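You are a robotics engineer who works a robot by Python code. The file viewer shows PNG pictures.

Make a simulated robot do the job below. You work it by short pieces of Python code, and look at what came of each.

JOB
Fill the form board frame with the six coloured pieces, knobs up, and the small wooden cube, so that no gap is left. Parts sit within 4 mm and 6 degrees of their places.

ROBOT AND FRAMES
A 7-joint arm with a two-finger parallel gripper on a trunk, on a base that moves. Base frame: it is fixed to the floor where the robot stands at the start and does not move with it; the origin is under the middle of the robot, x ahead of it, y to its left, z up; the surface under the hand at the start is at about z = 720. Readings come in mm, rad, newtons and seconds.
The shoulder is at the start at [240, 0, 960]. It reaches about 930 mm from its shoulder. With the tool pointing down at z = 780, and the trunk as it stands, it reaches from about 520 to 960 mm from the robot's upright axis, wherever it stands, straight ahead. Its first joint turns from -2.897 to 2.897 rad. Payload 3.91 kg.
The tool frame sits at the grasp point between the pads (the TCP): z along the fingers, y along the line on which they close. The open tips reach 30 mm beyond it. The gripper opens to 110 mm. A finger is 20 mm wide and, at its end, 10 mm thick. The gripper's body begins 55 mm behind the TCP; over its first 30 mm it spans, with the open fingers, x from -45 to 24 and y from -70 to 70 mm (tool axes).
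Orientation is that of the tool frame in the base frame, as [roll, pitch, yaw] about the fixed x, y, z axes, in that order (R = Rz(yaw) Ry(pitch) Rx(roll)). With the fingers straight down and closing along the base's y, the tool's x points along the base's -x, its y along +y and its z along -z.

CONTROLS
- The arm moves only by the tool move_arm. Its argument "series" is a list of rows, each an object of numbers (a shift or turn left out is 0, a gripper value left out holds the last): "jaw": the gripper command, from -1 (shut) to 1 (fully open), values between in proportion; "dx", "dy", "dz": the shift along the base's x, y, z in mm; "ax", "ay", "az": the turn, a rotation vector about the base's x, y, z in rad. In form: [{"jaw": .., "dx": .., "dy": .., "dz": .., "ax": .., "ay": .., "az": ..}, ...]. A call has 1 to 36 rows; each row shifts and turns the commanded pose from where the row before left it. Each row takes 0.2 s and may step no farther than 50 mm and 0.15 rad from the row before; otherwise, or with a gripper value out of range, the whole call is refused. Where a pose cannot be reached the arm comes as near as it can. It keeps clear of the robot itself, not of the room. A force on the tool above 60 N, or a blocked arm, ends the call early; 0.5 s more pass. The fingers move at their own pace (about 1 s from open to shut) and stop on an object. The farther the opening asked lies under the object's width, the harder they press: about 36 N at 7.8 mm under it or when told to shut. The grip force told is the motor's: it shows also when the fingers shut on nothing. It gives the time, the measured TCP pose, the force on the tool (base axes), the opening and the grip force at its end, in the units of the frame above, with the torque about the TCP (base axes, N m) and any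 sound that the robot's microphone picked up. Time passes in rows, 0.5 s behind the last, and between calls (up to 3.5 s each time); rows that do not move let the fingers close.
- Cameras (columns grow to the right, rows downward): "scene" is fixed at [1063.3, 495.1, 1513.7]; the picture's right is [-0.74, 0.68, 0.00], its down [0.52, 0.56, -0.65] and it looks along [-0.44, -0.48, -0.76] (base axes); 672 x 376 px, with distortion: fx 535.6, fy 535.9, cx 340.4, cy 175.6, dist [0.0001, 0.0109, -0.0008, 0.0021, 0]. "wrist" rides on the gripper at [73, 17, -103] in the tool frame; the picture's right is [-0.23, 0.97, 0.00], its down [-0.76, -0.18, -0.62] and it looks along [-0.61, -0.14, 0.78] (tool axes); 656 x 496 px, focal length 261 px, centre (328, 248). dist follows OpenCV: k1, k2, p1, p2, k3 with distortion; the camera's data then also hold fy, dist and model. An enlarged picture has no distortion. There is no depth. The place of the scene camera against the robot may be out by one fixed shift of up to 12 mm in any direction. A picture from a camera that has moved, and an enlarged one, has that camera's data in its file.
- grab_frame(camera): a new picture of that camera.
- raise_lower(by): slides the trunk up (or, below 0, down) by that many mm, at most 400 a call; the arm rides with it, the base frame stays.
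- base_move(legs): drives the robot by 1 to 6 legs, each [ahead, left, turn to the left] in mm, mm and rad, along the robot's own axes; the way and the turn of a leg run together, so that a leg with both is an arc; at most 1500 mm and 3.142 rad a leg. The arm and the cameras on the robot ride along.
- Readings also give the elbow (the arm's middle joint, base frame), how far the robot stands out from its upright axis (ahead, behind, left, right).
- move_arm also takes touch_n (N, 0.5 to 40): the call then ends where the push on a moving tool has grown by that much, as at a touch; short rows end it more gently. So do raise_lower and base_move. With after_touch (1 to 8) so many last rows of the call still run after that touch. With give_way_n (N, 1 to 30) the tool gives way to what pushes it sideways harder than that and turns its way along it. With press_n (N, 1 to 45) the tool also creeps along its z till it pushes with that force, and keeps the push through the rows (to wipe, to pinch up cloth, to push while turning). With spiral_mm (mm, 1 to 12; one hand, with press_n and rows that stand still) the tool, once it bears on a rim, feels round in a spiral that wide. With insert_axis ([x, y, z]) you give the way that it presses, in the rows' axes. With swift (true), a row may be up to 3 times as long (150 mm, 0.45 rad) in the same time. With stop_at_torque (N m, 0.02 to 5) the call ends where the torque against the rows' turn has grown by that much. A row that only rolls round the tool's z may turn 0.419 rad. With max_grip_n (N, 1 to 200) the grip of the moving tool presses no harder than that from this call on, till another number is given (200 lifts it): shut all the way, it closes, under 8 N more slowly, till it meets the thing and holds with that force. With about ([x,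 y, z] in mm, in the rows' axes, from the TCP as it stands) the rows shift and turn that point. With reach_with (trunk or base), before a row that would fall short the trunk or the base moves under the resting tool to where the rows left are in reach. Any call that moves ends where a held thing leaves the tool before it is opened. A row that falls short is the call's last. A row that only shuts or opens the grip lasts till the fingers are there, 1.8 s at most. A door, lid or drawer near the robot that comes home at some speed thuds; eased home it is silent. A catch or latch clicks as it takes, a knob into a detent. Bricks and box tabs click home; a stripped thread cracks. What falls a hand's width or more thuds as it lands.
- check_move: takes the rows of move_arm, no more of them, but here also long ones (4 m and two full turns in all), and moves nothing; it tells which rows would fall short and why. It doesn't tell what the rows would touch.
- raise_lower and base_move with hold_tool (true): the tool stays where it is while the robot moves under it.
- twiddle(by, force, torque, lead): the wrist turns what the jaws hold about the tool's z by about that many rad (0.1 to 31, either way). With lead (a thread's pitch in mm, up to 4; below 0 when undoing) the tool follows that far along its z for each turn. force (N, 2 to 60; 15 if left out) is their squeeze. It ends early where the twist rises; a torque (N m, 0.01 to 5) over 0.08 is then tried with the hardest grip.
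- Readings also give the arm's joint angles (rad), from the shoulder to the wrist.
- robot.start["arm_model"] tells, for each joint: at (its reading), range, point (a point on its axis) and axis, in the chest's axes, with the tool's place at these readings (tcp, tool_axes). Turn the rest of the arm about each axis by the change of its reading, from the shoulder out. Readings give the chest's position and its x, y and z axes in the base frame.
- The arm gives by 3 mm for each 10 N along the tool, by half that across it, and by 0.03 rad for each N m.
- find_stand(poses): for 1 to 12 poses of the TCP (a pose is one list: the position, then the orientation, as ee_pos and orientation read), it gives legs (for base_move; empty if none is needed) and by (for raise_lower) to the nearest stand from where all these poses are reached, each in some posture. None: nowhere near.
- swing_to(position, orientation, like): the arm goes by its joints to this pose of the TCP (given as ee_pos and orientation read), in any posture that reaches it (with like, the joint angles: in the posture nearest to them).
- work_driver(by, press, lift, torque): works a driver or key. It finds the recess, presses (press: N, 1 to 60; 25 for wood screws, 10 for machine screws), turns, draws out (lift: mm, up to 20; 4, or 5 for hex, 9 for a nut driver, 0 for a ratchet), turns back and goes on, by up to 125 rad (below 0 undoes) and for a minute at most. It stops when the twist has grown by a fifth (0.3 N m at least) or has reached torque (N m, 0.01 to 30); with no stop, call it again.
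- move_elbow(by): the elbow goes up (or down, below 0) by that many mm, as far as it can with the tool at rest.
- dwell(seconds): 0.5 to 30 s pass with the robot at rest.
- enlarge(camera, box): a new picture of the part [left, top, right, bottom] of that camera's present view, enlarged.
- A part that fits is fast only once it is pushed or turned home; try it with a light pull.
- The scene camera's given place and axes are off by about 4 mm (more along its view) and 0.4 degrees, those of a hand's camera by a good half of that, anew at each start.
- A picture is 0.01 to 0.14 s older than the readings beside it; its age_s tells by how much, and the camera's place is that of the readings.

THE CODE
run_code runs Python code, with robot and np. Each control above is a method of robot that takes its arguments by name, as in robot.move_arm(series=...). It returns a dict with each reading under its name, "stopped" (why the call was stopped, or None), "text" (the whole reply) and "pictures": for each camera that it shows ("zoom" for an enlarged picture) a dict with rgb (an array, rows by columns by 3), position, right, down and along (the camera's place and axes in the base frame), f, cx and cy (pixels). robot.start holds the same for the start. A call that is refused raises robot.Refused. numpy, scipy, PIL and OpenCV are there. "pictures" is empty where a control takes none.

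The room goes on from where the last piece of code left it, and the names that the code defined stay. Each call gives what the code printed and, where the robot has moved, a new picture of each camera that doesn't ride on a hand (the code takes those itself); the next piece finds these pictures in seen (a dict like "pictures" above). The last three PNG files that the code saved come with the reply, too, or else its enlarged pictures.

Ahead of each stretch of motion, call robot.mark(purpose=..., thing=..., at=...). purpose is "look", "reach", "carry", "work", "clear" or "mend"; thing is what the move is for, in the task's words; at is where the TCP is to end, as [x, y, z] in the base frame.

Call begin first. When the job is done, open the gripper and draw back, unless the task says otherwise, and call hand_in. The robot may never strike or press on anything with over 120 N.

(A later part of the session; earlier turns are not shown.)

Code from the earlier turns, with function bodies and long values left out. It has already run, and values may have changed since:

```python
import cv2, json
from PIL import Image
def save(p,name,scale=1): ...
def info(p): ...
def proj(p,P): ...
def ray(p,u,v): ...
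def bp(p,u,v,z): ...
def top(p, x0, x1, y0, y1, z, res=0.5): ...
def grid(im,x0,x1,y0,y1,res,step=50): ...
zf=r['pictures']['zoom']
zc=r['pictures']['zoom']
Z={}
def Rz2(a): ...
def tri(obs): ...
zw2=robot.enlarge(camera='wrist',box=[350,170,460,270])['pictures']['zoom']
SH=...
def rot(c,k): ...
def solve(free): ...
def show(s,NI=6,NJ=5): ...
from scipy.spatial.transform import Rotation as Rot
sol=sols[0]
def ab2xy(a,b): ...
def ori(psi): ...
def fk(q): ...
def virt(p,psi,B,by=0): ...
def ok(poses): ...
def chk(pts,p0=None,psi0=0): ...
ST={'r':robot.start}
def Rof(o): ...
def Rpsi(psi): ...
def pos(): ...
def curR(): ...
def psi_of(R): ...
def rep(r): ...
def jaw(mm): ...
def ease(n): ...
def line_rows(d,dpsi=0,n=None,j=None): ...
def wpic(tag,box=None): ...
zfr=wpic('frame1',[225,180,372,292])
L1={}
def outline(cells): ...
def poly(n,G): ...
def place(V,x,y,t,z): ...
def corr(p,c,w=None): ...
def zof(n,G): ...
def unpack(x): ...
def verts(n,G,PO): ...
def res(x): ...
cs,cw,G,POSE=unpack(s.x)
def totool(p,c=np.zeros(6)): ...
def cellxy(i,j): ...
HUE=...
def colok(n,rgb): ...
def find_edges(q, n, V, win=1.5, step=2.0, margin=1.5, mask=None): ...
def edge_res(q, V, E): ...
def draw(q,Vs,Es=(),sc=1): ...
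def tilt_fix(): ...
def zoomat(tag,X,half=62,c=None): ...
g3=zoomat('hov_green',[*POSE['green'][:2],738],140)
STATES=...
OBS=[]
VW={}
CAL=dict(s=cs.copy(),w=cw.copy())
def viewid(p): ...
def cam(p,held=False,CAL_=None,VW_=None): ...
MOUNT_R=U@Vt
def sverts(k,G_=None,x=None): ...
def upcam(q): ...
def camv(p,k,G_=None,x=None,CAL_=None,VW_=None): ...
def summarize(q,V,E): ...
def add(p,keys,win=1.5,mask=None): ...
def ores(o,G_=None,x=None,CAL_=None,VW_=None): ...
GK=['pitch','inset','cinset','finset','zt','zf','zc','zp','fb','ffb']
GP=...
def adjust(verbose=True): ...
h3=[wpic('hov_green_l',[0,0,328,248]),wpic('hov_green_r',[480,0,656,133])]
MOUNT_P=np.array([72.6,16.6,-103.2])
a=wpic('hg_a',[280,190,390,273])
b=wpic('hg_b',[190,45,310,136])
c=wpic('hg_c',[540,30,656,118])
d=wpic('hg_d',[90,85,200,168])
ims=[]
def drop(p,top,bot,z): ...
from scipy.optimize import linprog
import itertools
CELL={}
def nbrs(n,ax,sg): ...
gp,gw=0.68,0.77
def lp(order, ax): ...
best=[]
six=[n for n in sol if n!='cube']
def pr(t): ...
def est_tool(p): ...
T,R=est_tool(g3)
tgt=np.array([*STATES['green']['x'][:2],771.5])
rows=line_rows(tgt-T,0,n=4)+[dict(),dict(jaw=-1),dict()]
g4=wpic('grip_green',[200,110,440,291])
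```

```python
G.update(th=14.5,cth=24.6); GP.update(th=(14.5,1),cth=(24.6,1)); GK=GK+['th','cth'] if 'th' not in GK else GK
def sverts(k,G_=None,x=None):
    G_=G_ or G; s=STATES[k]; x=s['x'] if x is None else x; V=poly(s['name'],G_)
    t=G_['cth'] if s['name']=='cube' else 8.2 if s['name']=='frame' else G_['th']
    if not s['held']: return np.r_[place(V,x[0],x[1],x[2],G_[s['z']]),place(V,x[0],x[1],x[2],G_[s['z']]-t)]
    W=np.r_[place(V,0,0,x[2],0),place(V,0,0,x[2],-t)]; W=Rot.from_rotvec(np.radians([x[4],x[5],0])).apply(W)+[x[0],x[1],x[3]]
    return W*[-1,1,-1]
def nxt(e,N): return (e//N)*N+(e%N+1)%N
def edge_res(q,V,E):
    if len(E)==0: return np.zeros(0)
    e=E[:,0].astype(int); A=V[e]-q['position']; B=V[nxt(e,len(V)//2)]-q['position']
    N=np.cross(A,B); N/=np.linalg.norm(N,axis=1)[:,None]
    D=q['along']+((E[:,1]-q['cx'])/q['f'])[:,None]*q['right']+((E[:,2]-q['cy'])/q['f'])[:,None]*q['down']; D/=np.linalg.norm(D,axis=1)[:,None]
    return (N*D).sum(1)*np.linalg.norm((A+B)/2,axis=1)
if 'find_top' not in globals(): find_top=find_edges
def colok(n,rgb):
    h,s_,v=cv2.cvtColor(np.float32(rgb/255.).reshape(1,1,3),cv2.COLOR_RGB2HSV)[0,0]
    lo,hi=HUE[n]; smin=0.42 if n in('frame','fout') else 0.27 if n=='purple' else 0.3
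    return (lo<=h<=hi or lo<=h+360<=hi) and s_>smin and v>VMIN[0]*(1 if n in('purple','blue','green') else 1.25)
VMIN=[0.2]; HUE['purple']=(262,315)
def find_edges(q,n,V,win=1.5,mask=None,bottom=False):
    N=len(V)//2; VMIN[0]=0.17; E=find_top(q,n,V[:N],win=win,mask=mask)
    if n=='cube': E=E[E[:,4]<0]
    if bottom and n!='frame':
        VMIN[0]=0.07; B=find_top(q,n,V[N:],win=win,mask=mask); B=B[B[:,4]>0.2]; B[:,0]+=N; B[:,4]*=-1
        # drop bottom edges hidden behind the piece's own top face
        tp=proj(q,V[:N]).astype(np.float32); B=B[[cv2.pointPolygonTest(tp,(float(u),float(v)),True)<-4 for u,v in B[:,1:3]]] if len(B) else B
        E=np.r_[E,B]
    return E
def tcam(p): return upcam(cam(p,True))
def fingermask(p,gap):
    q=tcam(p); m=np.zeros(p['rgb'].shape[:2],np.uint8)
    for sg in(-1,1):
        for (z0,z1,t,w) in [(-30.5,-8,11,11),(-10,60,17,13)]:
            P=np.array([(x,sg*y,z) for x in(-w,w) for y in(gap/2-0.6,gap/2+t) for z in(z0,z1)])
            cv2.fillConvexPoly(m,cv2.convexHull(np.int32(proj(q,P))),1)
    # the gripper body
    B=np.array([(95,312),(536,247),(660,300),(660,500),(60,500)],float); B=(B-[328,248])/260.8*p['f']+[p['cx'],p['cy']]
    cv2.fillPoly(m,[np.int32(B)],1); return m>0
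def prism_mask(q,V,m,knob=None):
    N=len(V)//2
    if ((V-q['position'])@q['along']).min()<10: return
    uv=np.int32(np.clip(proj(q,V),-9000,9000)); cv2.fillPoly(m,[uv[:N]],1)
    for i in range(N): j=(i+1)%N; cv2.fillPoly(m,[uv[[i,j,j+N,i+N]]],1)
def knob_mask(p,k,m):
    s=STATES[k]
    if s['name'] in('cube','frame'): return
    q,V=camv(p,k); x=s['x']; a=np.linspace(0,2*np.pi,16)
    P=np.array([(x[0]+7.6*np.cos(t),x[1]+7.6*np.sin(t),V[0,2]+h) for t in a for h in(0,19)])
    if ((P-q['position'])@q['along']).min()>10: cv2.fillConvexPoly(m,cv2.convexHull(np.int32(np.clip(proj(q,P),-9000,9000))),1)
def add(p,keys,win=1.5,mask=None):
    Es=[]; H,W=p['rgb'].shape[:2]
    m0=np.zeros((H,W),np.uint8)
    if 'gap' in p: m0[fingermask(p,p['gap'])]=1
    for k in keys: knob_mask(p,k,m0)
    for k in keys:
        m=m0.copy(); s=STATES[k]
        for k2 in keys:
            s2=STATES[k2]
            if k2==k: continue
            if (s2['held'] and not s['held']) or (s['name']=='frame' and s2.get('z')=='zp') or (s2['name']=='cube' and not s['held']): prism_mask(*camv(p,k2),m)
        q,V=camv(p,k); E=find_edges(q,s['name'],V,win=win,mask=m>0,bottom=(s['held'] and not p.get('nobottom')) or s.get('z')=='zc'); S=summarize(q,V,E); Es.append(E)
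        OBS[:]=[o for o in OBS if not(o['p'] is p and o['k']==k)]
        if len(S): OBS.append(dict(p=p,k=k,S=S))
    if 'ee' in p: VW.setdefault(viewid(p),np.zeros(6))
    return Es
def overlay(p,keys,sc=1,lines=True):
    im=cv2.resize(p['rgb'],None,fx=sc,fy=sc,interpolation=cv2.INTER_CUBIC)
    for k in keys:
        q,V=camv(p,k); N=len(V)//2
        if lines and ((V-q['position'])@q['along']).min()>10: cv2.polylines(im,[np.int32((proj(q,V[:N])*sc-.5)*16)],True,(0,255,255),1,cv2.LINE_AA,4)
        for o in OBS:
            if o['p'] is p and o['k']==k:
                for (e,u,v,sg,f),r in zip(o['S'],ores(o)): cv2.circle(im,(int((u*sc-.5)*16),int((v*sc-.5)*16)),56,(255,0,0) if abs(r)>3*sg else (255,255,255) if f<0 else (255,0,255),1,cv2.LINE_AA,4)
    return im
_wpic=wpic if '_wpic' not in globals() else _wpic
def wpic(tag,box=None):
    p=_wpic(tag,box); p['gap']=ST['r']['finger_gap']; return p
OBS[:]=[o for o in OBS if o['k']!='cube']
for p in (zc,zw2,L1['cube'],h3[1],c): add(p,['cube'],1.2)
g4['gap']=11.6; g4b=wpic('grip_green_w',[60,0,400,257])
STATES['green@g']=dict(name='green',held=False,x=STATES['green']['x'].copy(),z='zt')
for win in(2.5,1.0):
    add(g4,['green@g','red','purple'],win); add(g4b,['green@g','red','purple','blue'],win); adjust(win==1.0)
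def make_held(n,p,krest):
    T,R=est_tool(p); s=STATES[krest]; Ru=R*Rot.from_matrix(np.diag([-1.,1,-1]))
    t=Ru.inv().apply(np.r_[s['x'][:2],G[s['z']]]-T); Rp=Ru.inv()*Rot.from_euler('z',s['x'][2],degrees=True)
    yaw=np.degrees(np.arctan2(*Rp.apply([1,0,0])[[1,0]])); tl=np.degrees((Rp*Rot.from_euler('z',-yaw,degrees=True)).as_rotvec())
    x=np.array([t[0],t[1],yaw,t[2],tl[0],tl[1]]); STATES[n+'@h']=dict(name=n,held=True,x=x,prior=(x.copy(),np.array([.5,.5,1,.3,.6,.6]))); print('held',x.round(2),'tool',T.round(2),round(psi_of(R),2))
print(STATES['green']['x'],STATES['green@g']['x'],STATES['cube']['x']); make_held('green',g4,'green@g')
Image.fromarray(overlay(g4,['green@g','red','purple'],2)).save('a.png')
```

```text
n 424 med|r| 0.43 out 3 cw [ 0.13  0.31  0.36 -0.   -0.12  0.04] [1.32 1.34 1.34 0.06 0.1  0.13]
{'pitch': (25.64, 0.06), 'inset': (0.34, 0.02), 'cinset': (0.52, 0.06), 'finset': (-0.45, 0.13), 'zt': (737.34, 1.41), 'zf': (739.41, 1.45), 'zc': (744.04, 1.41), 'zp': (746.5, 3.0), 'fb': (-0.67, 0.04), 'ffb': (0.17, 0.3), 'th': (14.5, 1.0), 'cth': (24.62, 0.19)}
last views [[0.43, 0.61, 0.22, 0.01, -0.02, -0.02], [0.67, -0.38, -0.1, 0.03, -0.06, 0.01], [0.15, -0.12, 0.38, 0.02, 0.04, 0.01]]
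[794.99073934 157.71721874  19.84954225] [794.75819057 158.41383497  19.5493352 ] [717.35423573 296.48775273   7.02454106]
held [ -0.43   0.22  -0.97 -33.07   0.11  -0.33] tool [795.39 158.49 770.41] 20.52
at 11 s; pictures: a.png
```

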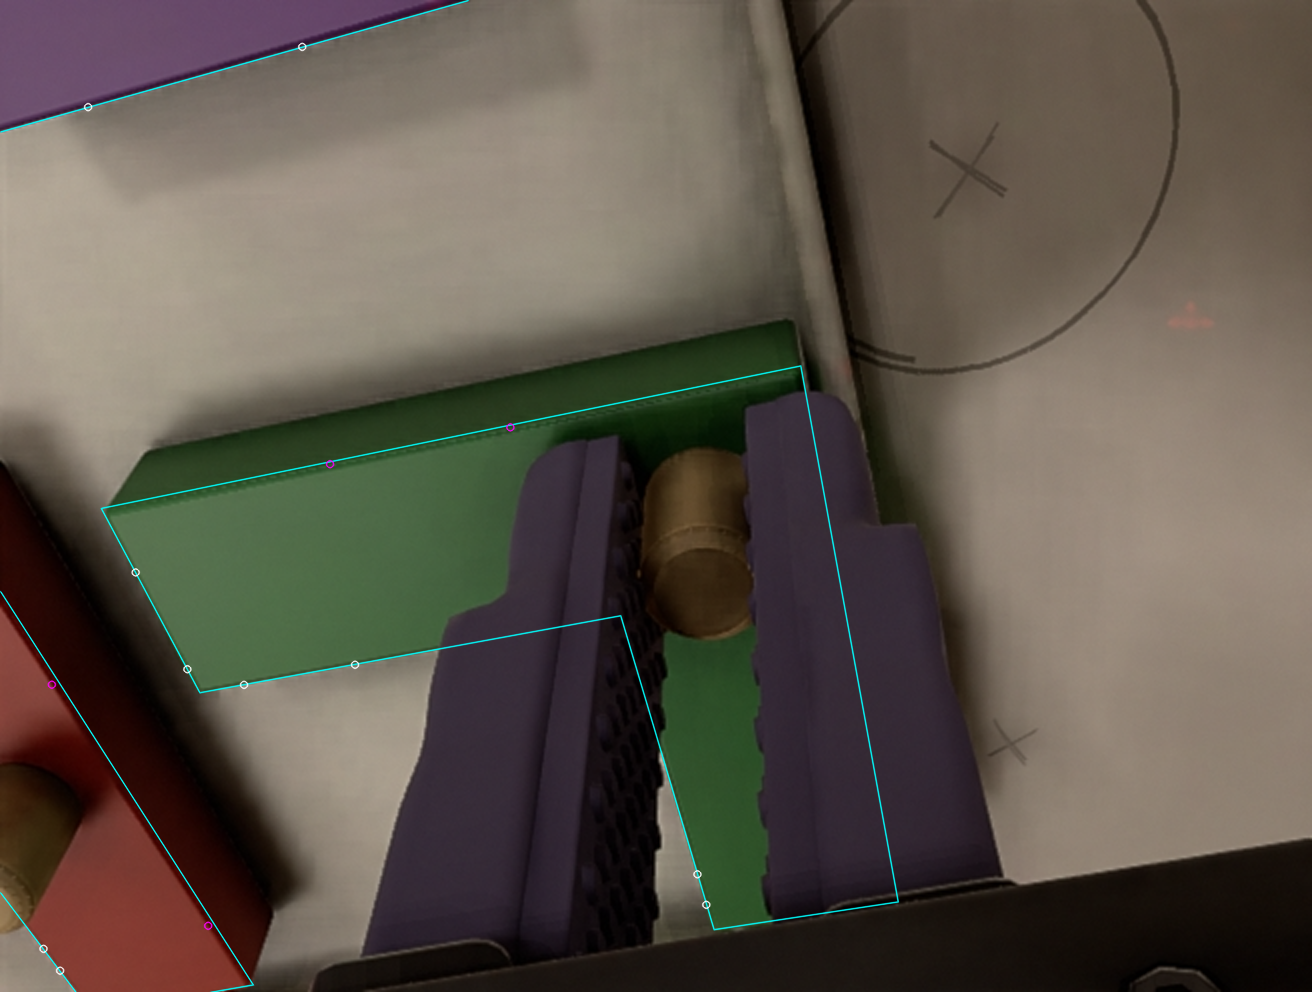

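```python
def sm(t): t=np.clip(t,0,1); return t*t*(3-2*t)
def arc_pts(p0,p1,zc,dpsi,n,up=0.35,dn=0.35,s1=0.14,s2=0.88):
    s=np.linspace(0,1,n+1); u=(s-s1)/(s2-s1); u=np.clip(u,0,1)
    # trapezoid-like speed with soft ends
    tt=np.linspace(0,1,201); v=np.minimum(sm(tt/.3),sm((1-tt)/.3)); cum=np.r_[0,np.cumsum((v[1:]+v[:-1])/2)]; w=np.interp(u,tt,cum/cum[-1])
    z=p0[2]+(zc-p0[2])*sm(s/up)+(p1[2]-zc)*sm((s-(1-dn))/dn)
    return np.c_[p0[0]+(p1[0]-p0[0])*w,p0[1]+(p1[1]-p0[1])*w,z,dpsi*w]
def arc(p0,p1,zc,dpsi,nmin=8,**kw):
    for n in range(nmin,37):
        P=arc_pts(p0,p1,zc,dpsi,n,**kw); D=np.diff(P,axis=0)
        if np.linalg.norm(D[:,:3],axis=1).max()<46 and np.abs(np.radians(D[:,3])).max()<0.148: return P
    raise ValueError('too long')
def torows(P,j=None):
    rows=[dict(dx=float(d[0]),dy=float(d[1]),dz=float(d[2]),az=float(np.radians(d[3]))) for d in np.diff(P,axis=0)]
    if j is not None:
        for r_ in rows: r_['jaw']=j
    return rows
def fcell(i,j,da=0,db=0):
    f=STATES['frame']['x']; return f[:2]+Rz2(np.radians(f[2]))@(np.array([i,j])*G['pitch']+[da,db])
def wrap(a): return (a+180)%360-180
def tool_for(n,da,db,ztop,dyaw=0):
    o,k=sol[n]; h=STATES[n+'@h']['x']; psi=STATES['frame']['x'][2]+90*k+dyaw-h[2]
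    return np.r_[fcell(*o,da,db)-Rz2(np.radians(psi))@h[:2],ztop-h[3]],psi
def piece_now(n,p):
    T,R=est_tool(p); h=STATES[n+'@h']['x']; Ru=R*Rot.from_matrix(np.diag([-1.,1,-1])); X=T+Ru.apply(h[[0,1,3]])
    Rp=Ru*Rot.from_rotvec(np.radians([h[4],h[5],0]))*Rot.from_euler('z',h[2],degrees=True); yaw=np.degrees(np.arctan2(*Rp.apply([1,0,0])[[1,0]]))
    tl=np.degrees((Rp*Rot.from_euler('z',-yaw,degrees=True)).as_rotvec())[:2]
    o,k=sol[n]; f=STATES['frame']['x']; d=Rz2(-np.radians(f[2]))@(X[:2]-fcell(*o))
    return dict(da=d[0],db=d[1],ztop=X[2],dyaw=wrap(yaw-f[2]-90*k),tilt=tl,T=T,X=X)
WHERE={n:n for n in SH}   # present resting state of each part
def clearance(P,psi0,held=None,gap=14):
    # least height of the held piece / finger tips over what lies under them (3 mm side margin)
    obst=[]
    for n,k in WHERE.items():
        if n==held: continue
        V=sverts(k); N=len(V)//2; obst.append((n,V[:N,:2],V[0,2]))
        if n!='cube': a=np.linspace(0,2*np.pi,12,endpoint=False); obst.append((n+' knob',STATES[k]['x'][:2]+7*np.c_[np.cos(a),np.sin(a)],V[0,2]+19))
    t=np.linspace(0,len(P)-1,4*len(P)); Q=np.array([np.interp(t,np.arange(len(P)),P[:,i]) for i in range(4)]).T; out={}
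    for x,y,z,dp in Q:
        Rm=Rz2(np.radians(psi0+dp)); bodies=[(np.array([(-10,sg*gap/2),(10,sg*gap/2),(10,sg*(gap/2+11)),(-10,sg*(gap/2+11))]),z-30) for sg in(-1,1)]
        if held: h=STATES[held+'@h']['x']; bodies.append((poly(held,G)@Rz2(np.radians(h[2])).T+h[:2],z+h[3]-(G['cth'] if held=='cube' else G['th'])))
        for B,zb in bodies:
            B=B@Rm.T+[x,y]; S=np.concatenate([np.linspace(B[i],B[(i+1)%len(B)],8) for i in range(len(B))])
            for n,O,zo in obst:
                if np.linalg.norm(O.mean(0)-[x,y])>150: continue
                if max(cv2.pointPolygonTest(O.astype(np.float32),(float(a),float(b)),True) for a,b in S)>-3 or cv2.pointPolygonTest(B.astype(np.float32),tuple(map(float,O[0])),False)>0: out[n]=min(out.get(n,999),round(float(zb-zo),1))
    return out
T,R=est_tool(g4); psi0=psi_of(R)
tg,psi=tool_for('green',3,-3,G['zf']+5+G['th']); print(tg,psi)
P=arc(T,tg,820,wrap(psi-psi0),nmin=11,up=.4,dn=.4,s1=.2,s2=.9); print(len(P),clearance(P,psi0,'green')); rows=torows(P); print(robot.check_move(series=rows)['text'])
```

```text
[922.15052426 165.2142554  791.97316501] 22.11254798893616
12 {'red': 34.7}
every row is in reach
at 11 s; pictures: scene
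```

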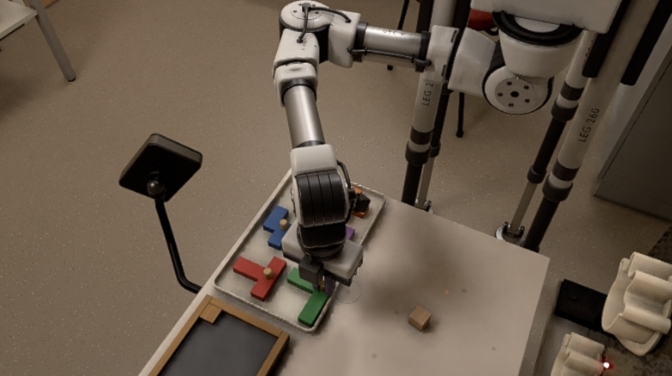

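```python
P=arc(T,tg,808,wrap(psi-psi0),nmin=10,up=.4,dn=.35,s1=.2,s2=.92); print(clearance(P,psi0,'green')); rows=torows(P)
robot.mark(purpose='carry',thing='green piece',at=[float(tg[0]),float(tg[1]),780.])
r=rep(robot.move_arm(series=rows))
def shots(tag,boxes=([200,110,440,291],[90,40,430,297])):
    return [wpic(tag,b) for b in boxes]
ps=shots('hov_place_green'); keys=['frame','green@h','red']
for win in(3.5,1.0):
    for p in ps: add(p,keys,win)
    adjust(win==1.0)
print(STATES['green@h']['x'].round(2),STATES['frame']['x'].round(2)); print(piece_now('green',ps[0]),tg)
Image.fromarray(overlay(ps[0],keys,2)).save('a.png'); Image.fromarray(overlay(ps[1],keys,2)).save('b.png')
```

```text
{'red': 23.1}
t 12.9 pos [922.6, 166.1, 792.7] psi 22.15 tilt [0.06 0.09] F [0.4, -0.4, 0.2] T [0.02, 0.0, 0.01] gap 11.6 grip 36.4 elbow [643.8, -68.1, 985.0] q [1.314, 1.637, -1.539, 1.625, -1.501, 1.6, -2.73] stopped None
   ["joints allow a turn about the tool's z of: [5.934, -0.175]"]
n 462 med|r| 0.43 out 3 cw [ 0.56  0.68  0.1  -0.01 -0.1   0.01] [0.57 0.48 0.71 0.05 0.09 0.1 ]
{'pitch': (25.6, 0.04), 'inset': (0.33, 0.02), 'cinset': (0.51, 0.06), 'finset': (-0.42, 0.12), 'zt': (738.0, 0.73), 'zf': (739.92, 0.79), 'zc': (744.71, 0.74), 'zp': (746.5, 3.0), 'fb': (-0.67, 0.04), 'ffb': (0.26, 0.25), 'th': (14.5, 1.0), 'cth': (24.57, 0.19)}
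last views [[0.4, -0.32, -0.1, 0.04, -0.04, -0.0], [-0.12, -0.04, 0.41, 0.02, 0.05, -0.0], [0.97, -0.18, 0.65, -0.03, -0.09, 0.06]]
[ -0.45   0.16  -0.65 -33.09   0.44  -0.89] [954.26  72.09  21.17]
{'da': np.float64(3.345042428133644), 'db': np.float64(-3.4951509841521067), 'ztop': np.float64(759.4623662823165), 'dyaw': np.float64(0.26524530096207855), 'tilt': array([ 0.702354 , -0.5128122]), 'T': array([922.22192313, 165.55566693, 792.55153767]), 'X': array([921.66239588, 165.50890493, 759.46236628])} [922.15052426 165.2142554  791.97316501]
at 13 s; pictures: scene, a.png, b.png
```

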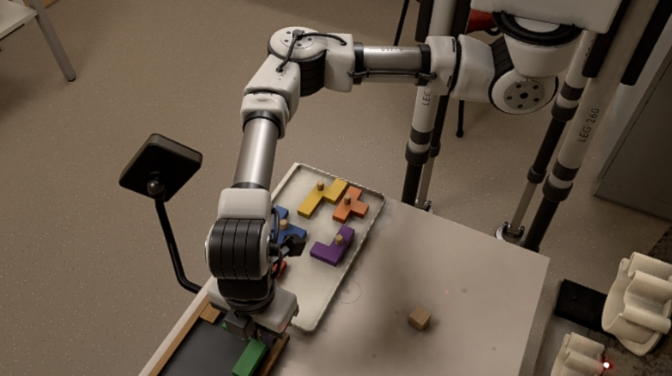

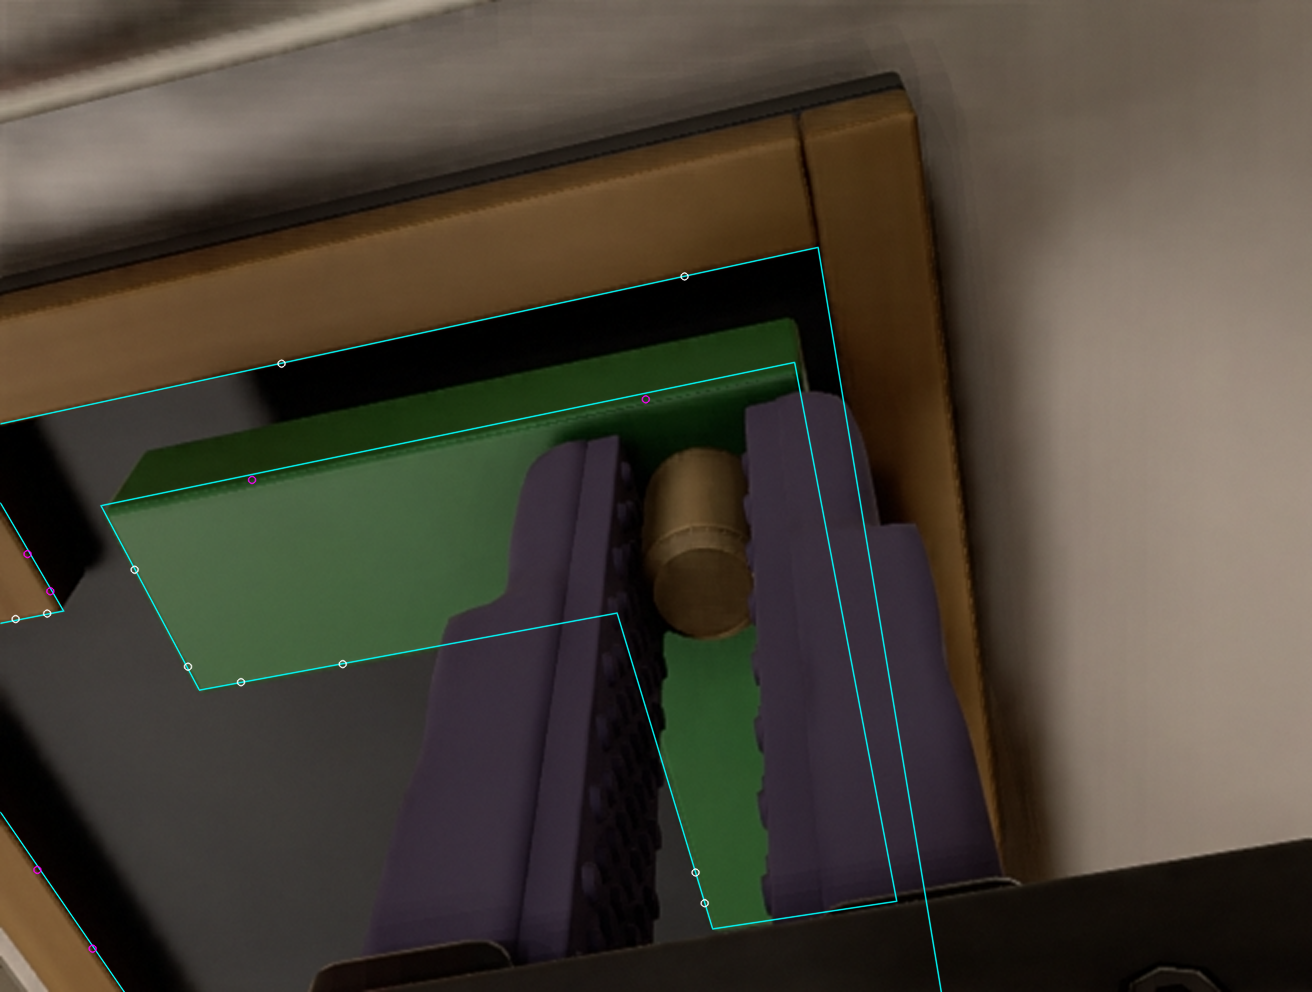

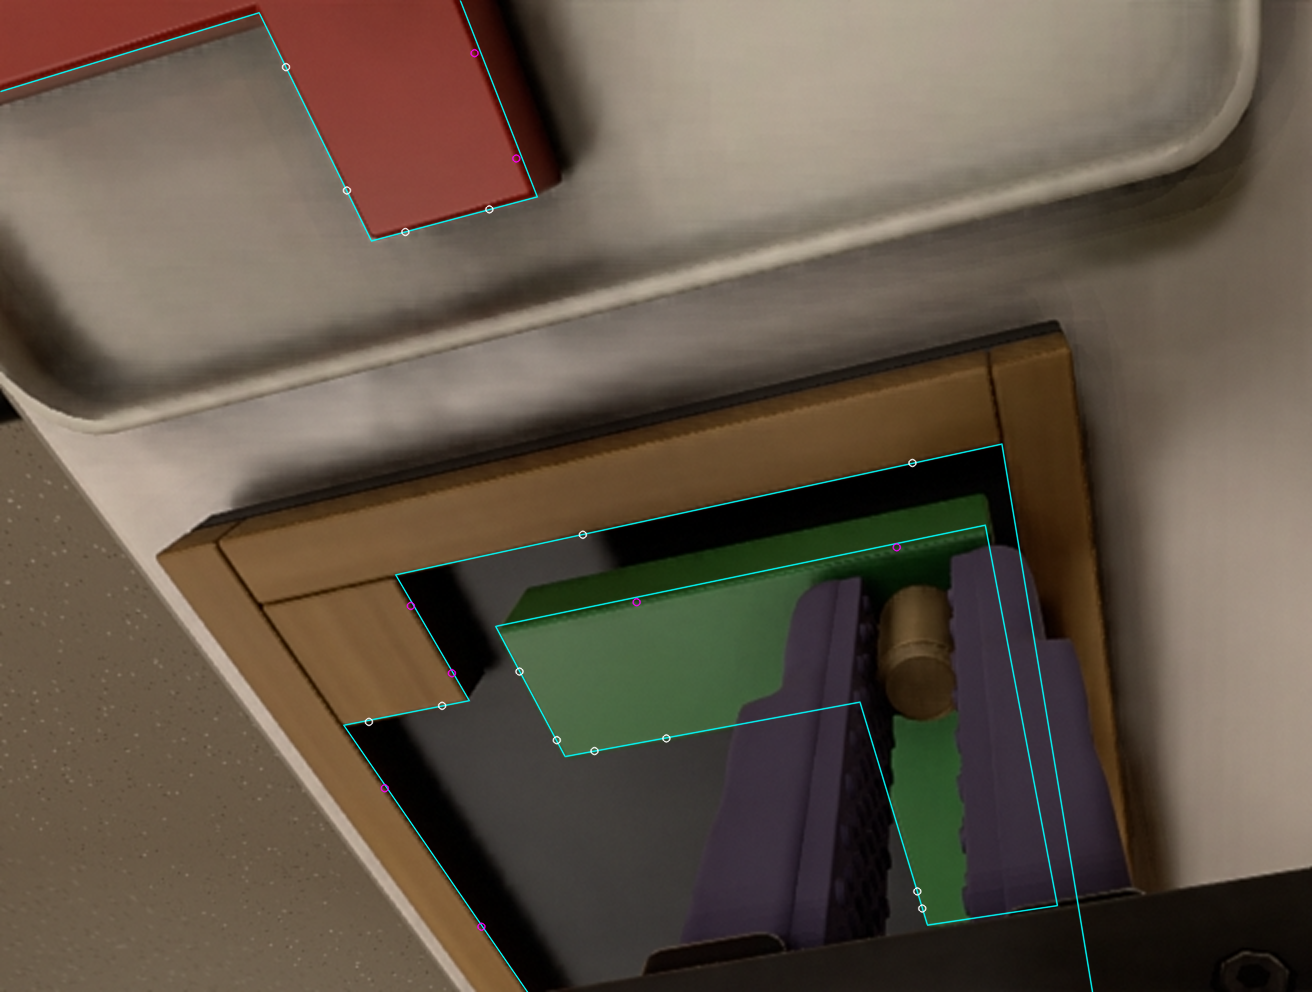

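```python
def cam(p,held=False,CAL_=None,VW_=None):
    CAL_=CAL_ or CAL; VW_=VW if VW_ is None else VW_
    if 'ee' not in p: return corr(p,CAL_['s'])
    if held:
        q=dict(p); q.update(position=MOUNT_P,right=MOUNT_R[:,0],down=MOUNT_R[:,1],along=MOUNT_R[:,2]); return q
    return corr(p,CAL_['w'],VW_.get(viewid(p),np.zeros(6)))
OBS[:]=[o for o in OBS if o['k']!='green@h']; adjust(); make_held('green',g4,'green@g')
zz=wpic('hp_z1',[210,165,320,248]); zz2=wpic('hp_z2',[280,140,390,223]); z3=wpic('hp_z3',[290,215,400,298])
ims=[]
for p in (zz,zz2,z3):
    q,V=camv(p,'green@h'); N=len(V)//2; ims.append(draw(q,[V[:N],V[N:]]))
ims.append(zz['rgb'])
Image.fromarray(np.vstack([np.hstack(ims[:2]),np.hstack(ims[2:])])).save('a.png')
```

```text
n 446 med|r| 0.43 out 3 cw [ 0.09  0.38  0.41 -0.01 -0.1   0.01] [1.31 1.34 1.33 0.05 0.09 0.11]
{'pitch': (25.61, 0.05), 'inset': (0.33, 0.02), 'cinset': (0.51, 0.06), 'finset': (-0.42, 0.12), 'zt': (737.49, 1.39), 'zf': (739.41, 1.41), 'zc': (744.2, 1.39), 'zp': (746.5, 3.0), 'fb': (-0.68, 0.04), 'ffb': (0.26, 0.25), 'th': (14.5, 1.0), 'cth': (24.59, 0.19)}
last views [[0.39, -0.31, -0.12, 0.04, -0.04, -0.0], [-0.13, -0.04, 0.38, 0.02, 0.05, -0.0], [0.99, -0.18, 0.63, -0.03, -0.09, 0.06]]
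held [ -0.95   0.51  -0.87 -32.82   0.18  -0.35] tool [795.65 158.51 770.3 ] 20.44
at 13 s; pictures: a.png
```

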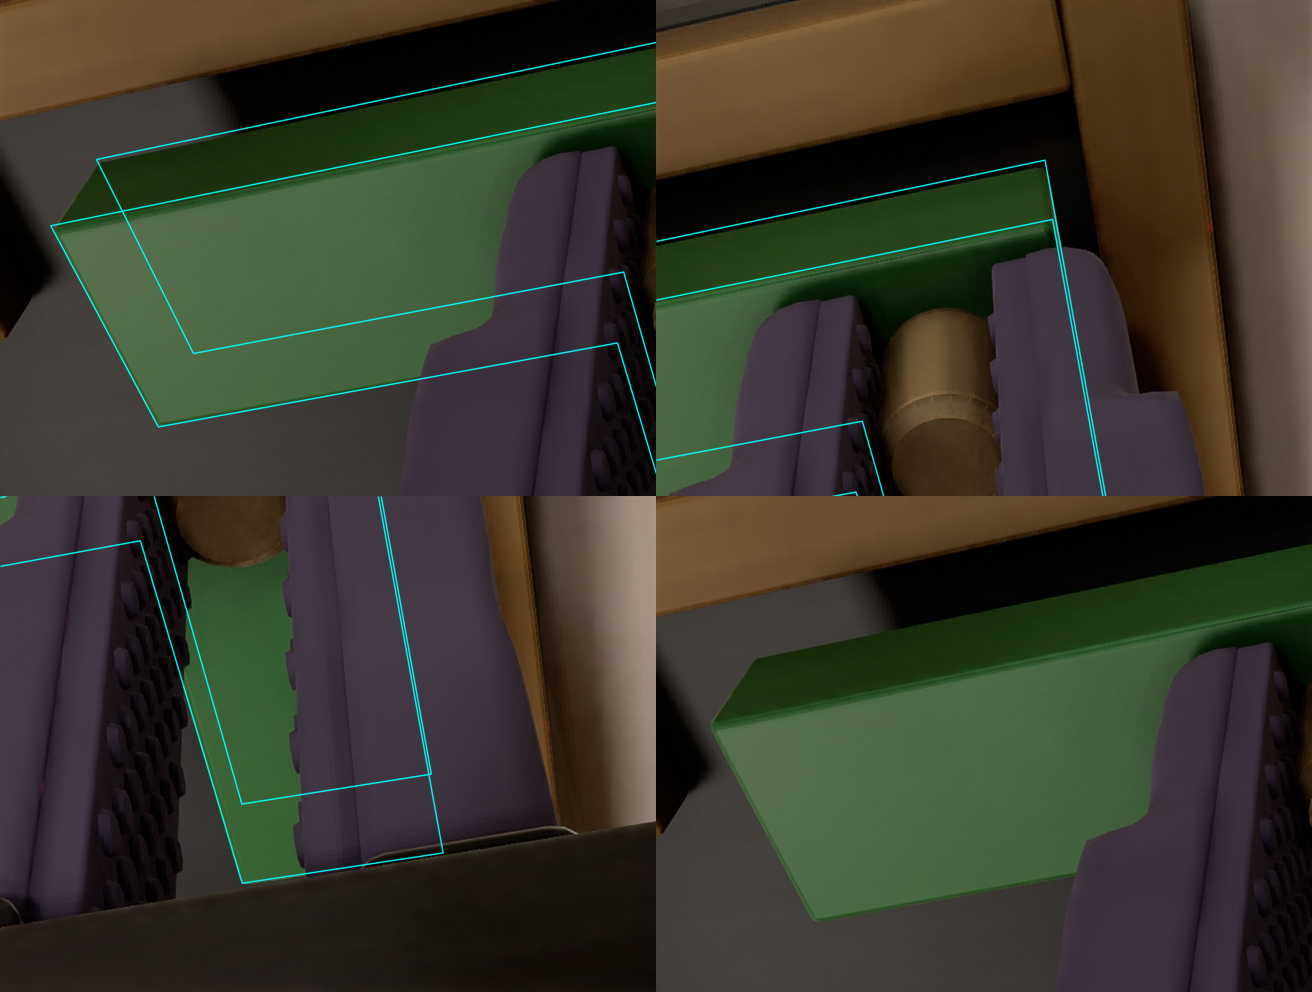

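```python
print(ps[0]['position'],zz['position'],z3['position'])
def colok(n,rgb):
    h,s_,v=cv2.cvtColor(np.float32(rgb/255.).reshape(1,1,3),cv2.COLOR_RGB2HSV)[0,0]
    lo,hi=HUE[n]; smin=0.42 if n in('frame','fout') else 0.27 if n=='purple' else 0.3
    if VMIN[0]<0.1:
        lo,hi=dict(green=(80,150),yellow=(28,58),orange=(5,32),purple=(255,345),red=(345,378),blue=(195,245)).get(n,(lo,hi))
    return (lo<=h<=hi or lo<=h+360<=hi) and s_>smin and v>VMIN[0]*(1 if n in('purple','blue','green') else 1.25)
def ores(o,G_=None,x=None,CAL_=None,VW_=None):
    G_=G_ or G; q,V=camv(o['p'],o['k'],G_,x,CAL_,VW_); S=o['S']; f=S[:,4]; c_=np.sqrt(1-f*f); N=len(V)//2
    fr=STATES[o['k']]['name']=='frame'; sg=np.where(S[:,0]>=N,1,1)
    bias=np.where(f>0,(G_['ffb'] if fr else G_['fb'])*c_,(0.4 if fr else -0.7)*(np.abs(f)+c_-1))
    return edge_res(q,V,S)-bias
ps+= [zz,zz2,z3]
for p in ps: add(p,keys,1.0)
adjust(); make_held('green',g4,'green@g'); adjust()
print(STATES['green@h']['x'].round(2),STATES['green@h']['sd'].round(2),STATES['frame']['x'].round(2)); print(piece_now('green',ps[0]))
for o in OBS:
    if o['k']=='green@h': print(o['p']['tag'],o['S'][:,0].astype(int),ores(o).round(2))
```

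```text
[848.  153.9 895.3] [848.  153.9 895.3] [848.  153.9 895.3]
n 484 med|r| 0.42 out 1 cw [-0.11  0.32  0.42 -0.02 -0.11 -0.01] [1.29 1.34 1.33 0.06 0.09 0.11]
{'pitch': (25.61, 0.04), 'inset': (0.32, 0.02), 'cinset': (0.44, 0.06), 'finset': (-0.35, 0.11), 'zt': (737.86, 1.38), 'zf': (739.37, 1.4), 'zc': (744.36, 1.38), 'zp': (746.5, 3.0), 'fb': (-0.54, 0.04), 'ffb': (0.36, 0.24), 'th': (13.66, 0.17), 'cth': (25.31, 0.19)}
last views [[0.39, -0.3, -0.14, 0.03, -0.05, -0.01], [-0.15, -0.02, 0.41, 0.02, 0.04, -0.0], [1.08, -0.2, 0.56, -0.03, -0.09, 0.07]]
held [ -0.91   0.44  -0.82 -32.47   0.21  -0.33] tool [795.67 158.29 770.32] 20.45
n 484 med|r| 0.42 out 1 cw [-0.01  0.33  0.44 -0.02 -0.11 -0.  ] [1.29 1.34 1.33 0.06 0.09 0.11]
{'pitch': (25.6, 0.04), 'inset': (0.32, 0.02), 'cinset': (0.44, 0.06), 'finset': (-0.35, 0.11), 'zt': (737.93, 1.38), 'zf': (739.44, 1.4), 'zc': (744.44, 1.38), 'zp': (746.5, 3.0), 'fb': (-0.54, 0.04), 'ffb': (0.36, 0.24), 'th': (13.67, 0.17), 'cth': (25.31, 0.19)}
last views [[0.39, -0.3, -0.11, 0.04, -0.05, -0.01], [-0.15, -0.01, 0.45, 0.02, 0.04, -0.0], [1.04, -0.2, 0.59, -0.03, -0.09, 0.07]]
[ -1.23   0.31  -0.74 -32.51   0.58  -0.98] [0.13 0.17 0.17 0.25 0.37 0.24] [954.44  71.49  21.18]
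{'da': np.float64(3.169919106242829), 'db': np.float64(-3.22028305944228), 'ztop': np.float64(759.8587864953345), 'dyaw': np.float64(0.09808898994265292), 'tilt': array([ 0.77641309, -0.57415226]), 'T': array([922.87368193, 165.37880728, 792.36662698]), 'X': array([921.55462717, 165.13317883, 759.8587865 ])}
hov_place_green [ 0  0  1  1  2  2  5  5 11 11] [ 0.08 -0.11  0.01  0.04  0.02  0.04  0.11  0.06 -0.    0.01]
hov_place_green [ 0  0  1  1  2  2  5  5 11 11] [ 0.08 -0.04  0.02  0.08  0.03  0.04  0.16 -0.09  0.04  0.02]
hp_z1 [ 0  0  1  1  5  5 11 11] [ 0.03 -0.33 -0.01 -0.01  0.07  0.07 -0.02  0.01]
hp_z2 [ 5  5 11 11] [ 0.04  0.09 -0.05 -0.01]
hp_z3 [2 2] [-0.03 -0.01]
at 13 s; pictures: none, as the robot has not moved
```

```python
G['zp']=745.1
def abd(da,db): return Rz2(np.radians(STATES['frame']['x'][2]))@np.array([da,db])
def rows_ab(steps):
    out=[]
    for s in steps:
        d=abd(s[0],s[1]); out.append(dict(dx=float(d[0]),dy=float(d[1]),dz=float(s[2]),az=float(np.radians(s[3])) if len(s)>3 else 0.))
    return out
c_=piece_now('green',ps[0]); da=-0.4-c_['da']; db=0.4-c_['db']; dz=746.5-c_['ztop']; dy=-c_['dyaw']
wz=[.15,.35,.33,.14,.03,0]; wl=[0,0,.1,.35,.37,.18]
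r=rep(robot.move_arm(series=rows_ab([(da*l,db*l,dz*z,dy*z) for z,l in zip(wz,wl)])+[dict(),dict()]))
def measure(n,tag,keys,boxes=None,wins=(2.5,1.0),show=True):
    ps=shots(tag) if boxes is None else shots(tag,boxes)
    for win in wins:
        for p in ps: add(p,keys,win)
        adjust(False)
    c_=piece_now(n,ps[0]) if n else None
    if n: print({k:np.round(v,2).tolist() for k,v in c_.items()},'held',STATES[n+'@h']['x'].round(2))
    print('view',VW[viewid(ps[0])].round(2),'cw',CAL['w'].round(2),'frame',STATES['frame']['x'].round(2),{k:round(G[k],2) for k in GK})
    if show: Image.fromarray(overlay(ps[0],keys,2)).save('a.png')
    return ps,c_
ps,c_=measure('green','in_green',keys)
```

```text
t 14.6 pos [918.5, 166.6, 778.4] psi 22.15 tilt [0.13 0.24] F [0.0, 0.4, -0.1] T [0.0, -0.01, 0.01] gap 11.6 grip 35.8 elbow [642.1, -68.9, 977.1] q [1.323, 1.621, -1.557, 1.648, -1.518, 1.583, -2.717] stopped None
   ['mean force: [0.06, 0.2, -0.2]', "joints allow a turn about the tool's z of: [5.934, -0.175]"]
{'da': -0.76, 'db': -0.57, 'ztop': 745.69, 'dyaw': 0.05, 'tilt': [0.87, -0.57], 'T': [918.2, 166.07, 778.13], 'X': [916.78, 165.76, 745.69]} held [ -1.27   0.29  -0.68 -32.45   0.69  -1.14]
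view [ 0.74  0.17  1.06  0.01 -0.02  0.03] cw [-0.3   0.31  0.37 -0.02 -0.12  0.  ] frame [954.28  71.01  21.16] {'pitch': 25.62, 'inset': 0.31, 'cinset': 0.44, 'finset': -0.41, 'zt': 737.69, 'zf': 739.44, 'zc': 744.22, 'zp': 746.5, 'fb': -0.55, 'ffb': 0.16, 'th': 13.67, 'cth': 25.32}
at 15 s; pictures: scene, a.png
```

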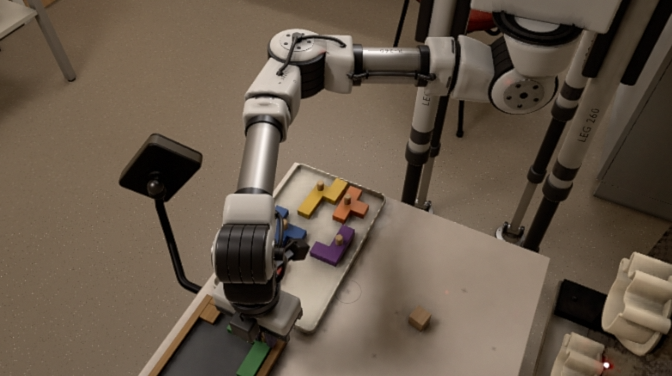

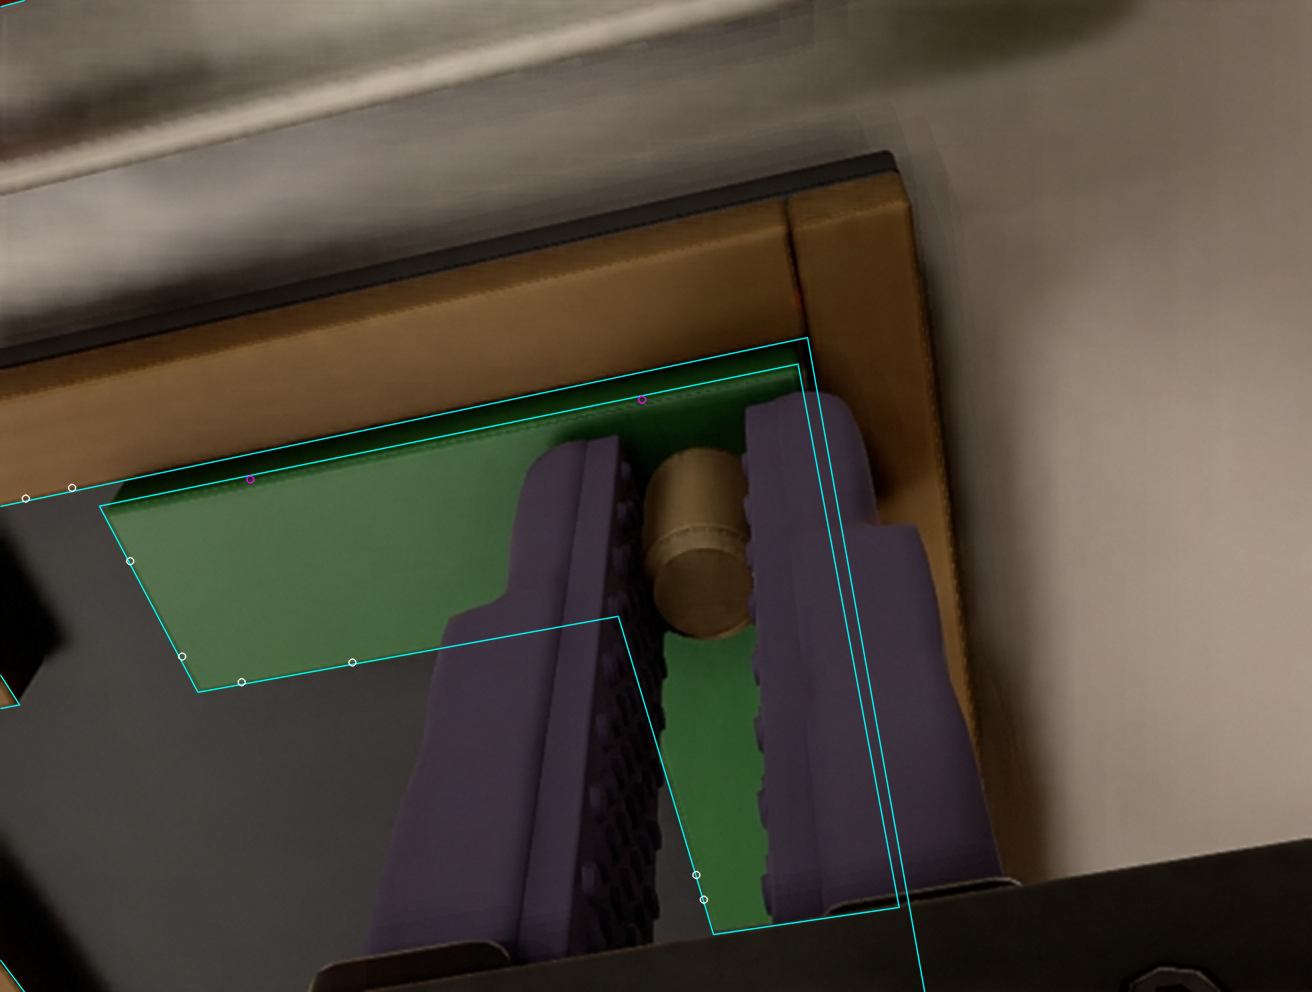

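```python
def summarize(q,V,E,frame=False):
    out=[]
    if len(E)==0: return np.zeros((0,5))
    r_=edge_res(q,V,E)
    for e in np.unique(E[:,0]):
        m=E[:,0]==e; F=E[m]; r=r_[m]
        if len(F)<4: continue
        f=F[:,4].mean()
        if -0.04<f<0.14 and len(V)!=12+0*0 : continue
        if -0.04<f<0.14 and not np.isclose(V[0,2]-V[len(V)//2,2],8.2): continue
        t=np.linalg.norm(F[:,1:3]-F[0,1:3],axis=1); best=None
        for i in range(0,len(F),max(1,len(F)//10)):
            for j in range(i+2,len(F),max(1,len(F)//10)):
                inl=np.abs(r[i]+(r[j]-r[i])*(t-t[i])/(t[j]-t[i]+1e-9)-r)<0.13
                if best is None or inl.sum()>best.sum(): best=inl
        if best.sum()<4 or best.sum()<0.5*len(F): continue
        Q=F[best,1:3]; c=Q.mean(0); d=np.linalg.svd(Q-c)[2][0]; s_=(Q-c)@d; sd=s_.std()
        isf=np.isclose(V[0,2]-V[len(V)//2,2],8.2)
        sig=(0.08 if f<0 else 0.2 if isf else 0.45)*max(1,np.sqrt(8/best.sum()))*max(1,((V[int(e)]-q['position'])@q['along'])/q['f']/0.25)
        for sg in(-1,1): out.append((e,*(c+sg*sd*d),sig,f))
    return np.array(out).reshape(-1,5)
for o in OBS:
    if STATES[o['k']]['name']!='frame': o['S'][o['S'][:,4]>0,3]*=2.8
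GP['zp']=(745.1,2)
r=rep(robot.move_arm(series=rows_ab([(0.05,0.8,-0.2),(0,0.6,-0.4),(0,0,-0.6),(0,0,-0.6),(0,0,-0.5)])+[dict(),dict()],touch_n=3))
STATES['green@h']['prior'][1][4:]=0.25
ps,c_=measure('green','set_green',keys,boxes=([200,110,440,291],[90,40,430,297],[290,130,400,213]))
save(ps[2],'b.png',1.5)
```

```text
t 16.4 pos [916.7, 168.1, 776.3] psi 22.15 tilt [0.01 0.07] F [1.0, -0.3, -0.1] T [-0.06, -0.02, -0.02] gap 11.6 grip 36.4 elbow [645.6, -69.0, 979.0] q [1.321, 1.62, -1.559, 1.651, -1.52, 1.581, -2.714] stopped stopped in row 6: the force on the tool changed by as much as was asked; the commanded pose now lies on the row's line, as far along as the tool got
   ["joints allow a turn about the tool's z of: [5.76, -0.175]", "stopped in row 6: the force on the tool changed by as much as was asked; the commanded pose now lies on the row's line, as far along as the tool got"]
{'da': -0.22, 'db': 0.6, 'ztop': 744.78, 'dyaw': -0.06, 'tilt': [0.38, -0.28], 'T': [917.73, 167.51, 777.37], 'X': [916.64, 167.3, 744.78]} held [ -1.06   0.28  -0.86 -32.6    0.37  -0.45]
view [ 0.97 -0.5   0.1  -0.    0.04  0.01] cw [-0.32  0.41  0.58 -0.04 -0.08  0.01] frame [954.01  71.45  21.18] {'pitch': 25.57, 'inset': 0.32, 'cinset': 0.41, 'finset': -0.49, 'zt': 738.03, 'zf': 740.01, 'zc': 744.55, 'zp': 745.1, 'fb': -0.49, 'ffb': -0.06, 'th': 13.81, 'cth': 25.21}
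at 16 s; pictures: scene, a.png, b.png
```

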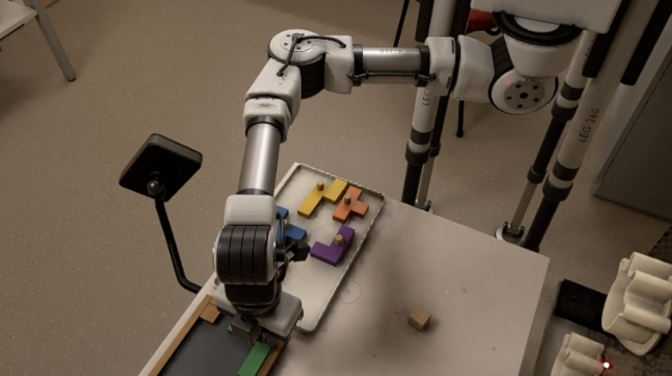

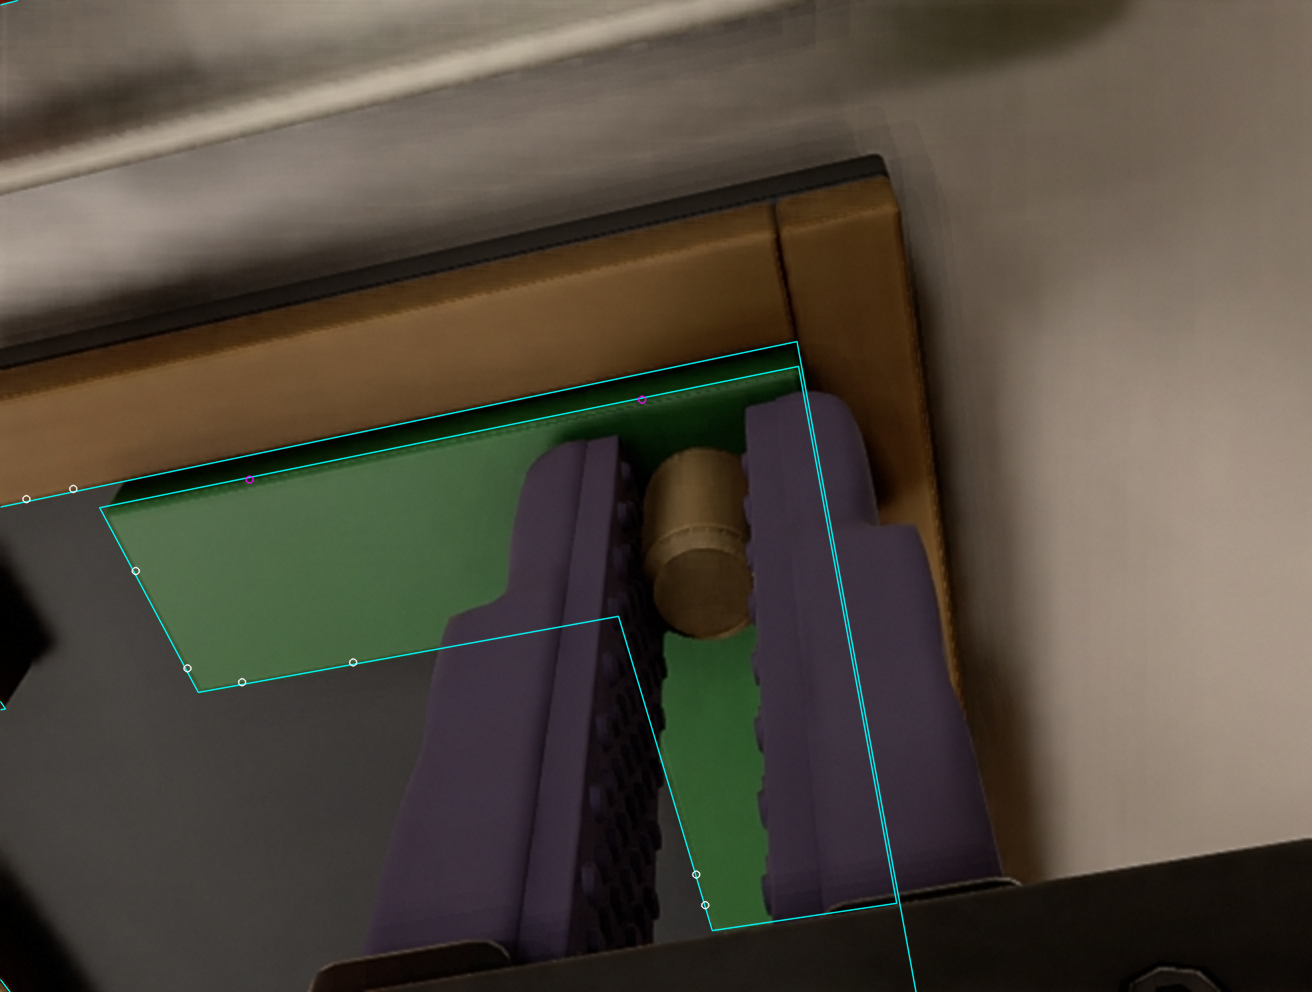

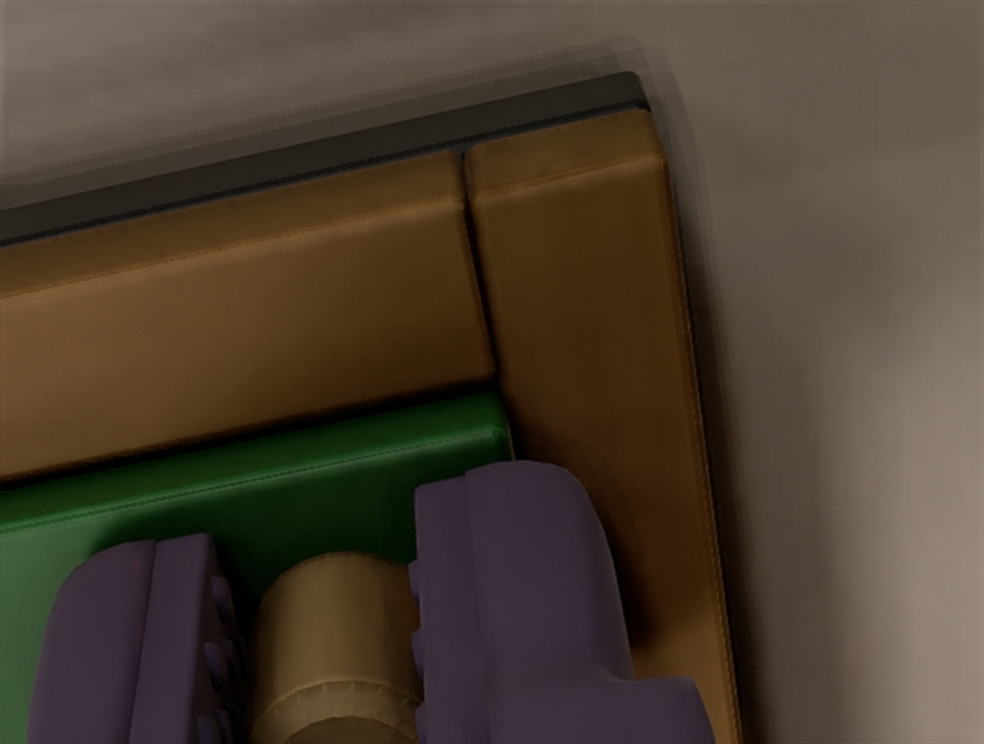

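```python
def set_placed(n,c_):
    o,k=sol[n]; STATES[n+'@p']=dict(name=n,held=False,x=np.array([*c_['X'][:2],STATES['frame']['x'][2]+90*k+c_['dyaw']]),z='zp' if n!='cube' else 'zq')
    STATES[n+'@p']['prior']=(STATES[n+'@p']['x'].copy(),np.array([3,3,2.])); WHERE[n]=n+'@p'
set_placed('green',c_)
def plan_reach(p,n,psi,zg,zc=815,gap=34,**kw):
    T,R=est_tool(p); psi0=psi_of(R); 
    if 'psi0' in kw: psi0=psi0+360*round((kw.pop('psi0')-psi0)/360)
    tg=np.r_[STATES[WHERE[n]]['x'][:2],zg]
    P=arc(T,tg,zc,psi-psi0,**{**dict(nmin=13,up=.3,dn=.36,s1=.13,s2=.76),**kw}); print(len(P),clearance(P,psi0,None,gap)); 
    rows=torows(P); print(robot.check_move(series=rows)['text']); return rows,tg
rows,tg=plan_reach(ps[0],'blue',-10,771.5)
```

```text
14 {'green': 2.3, 'red': 47.0, 'red knob': 28.0, 'blue': 3.5, 'blue knob': 26.7}
every row is in reach
at 16 s; pictures: scene
```

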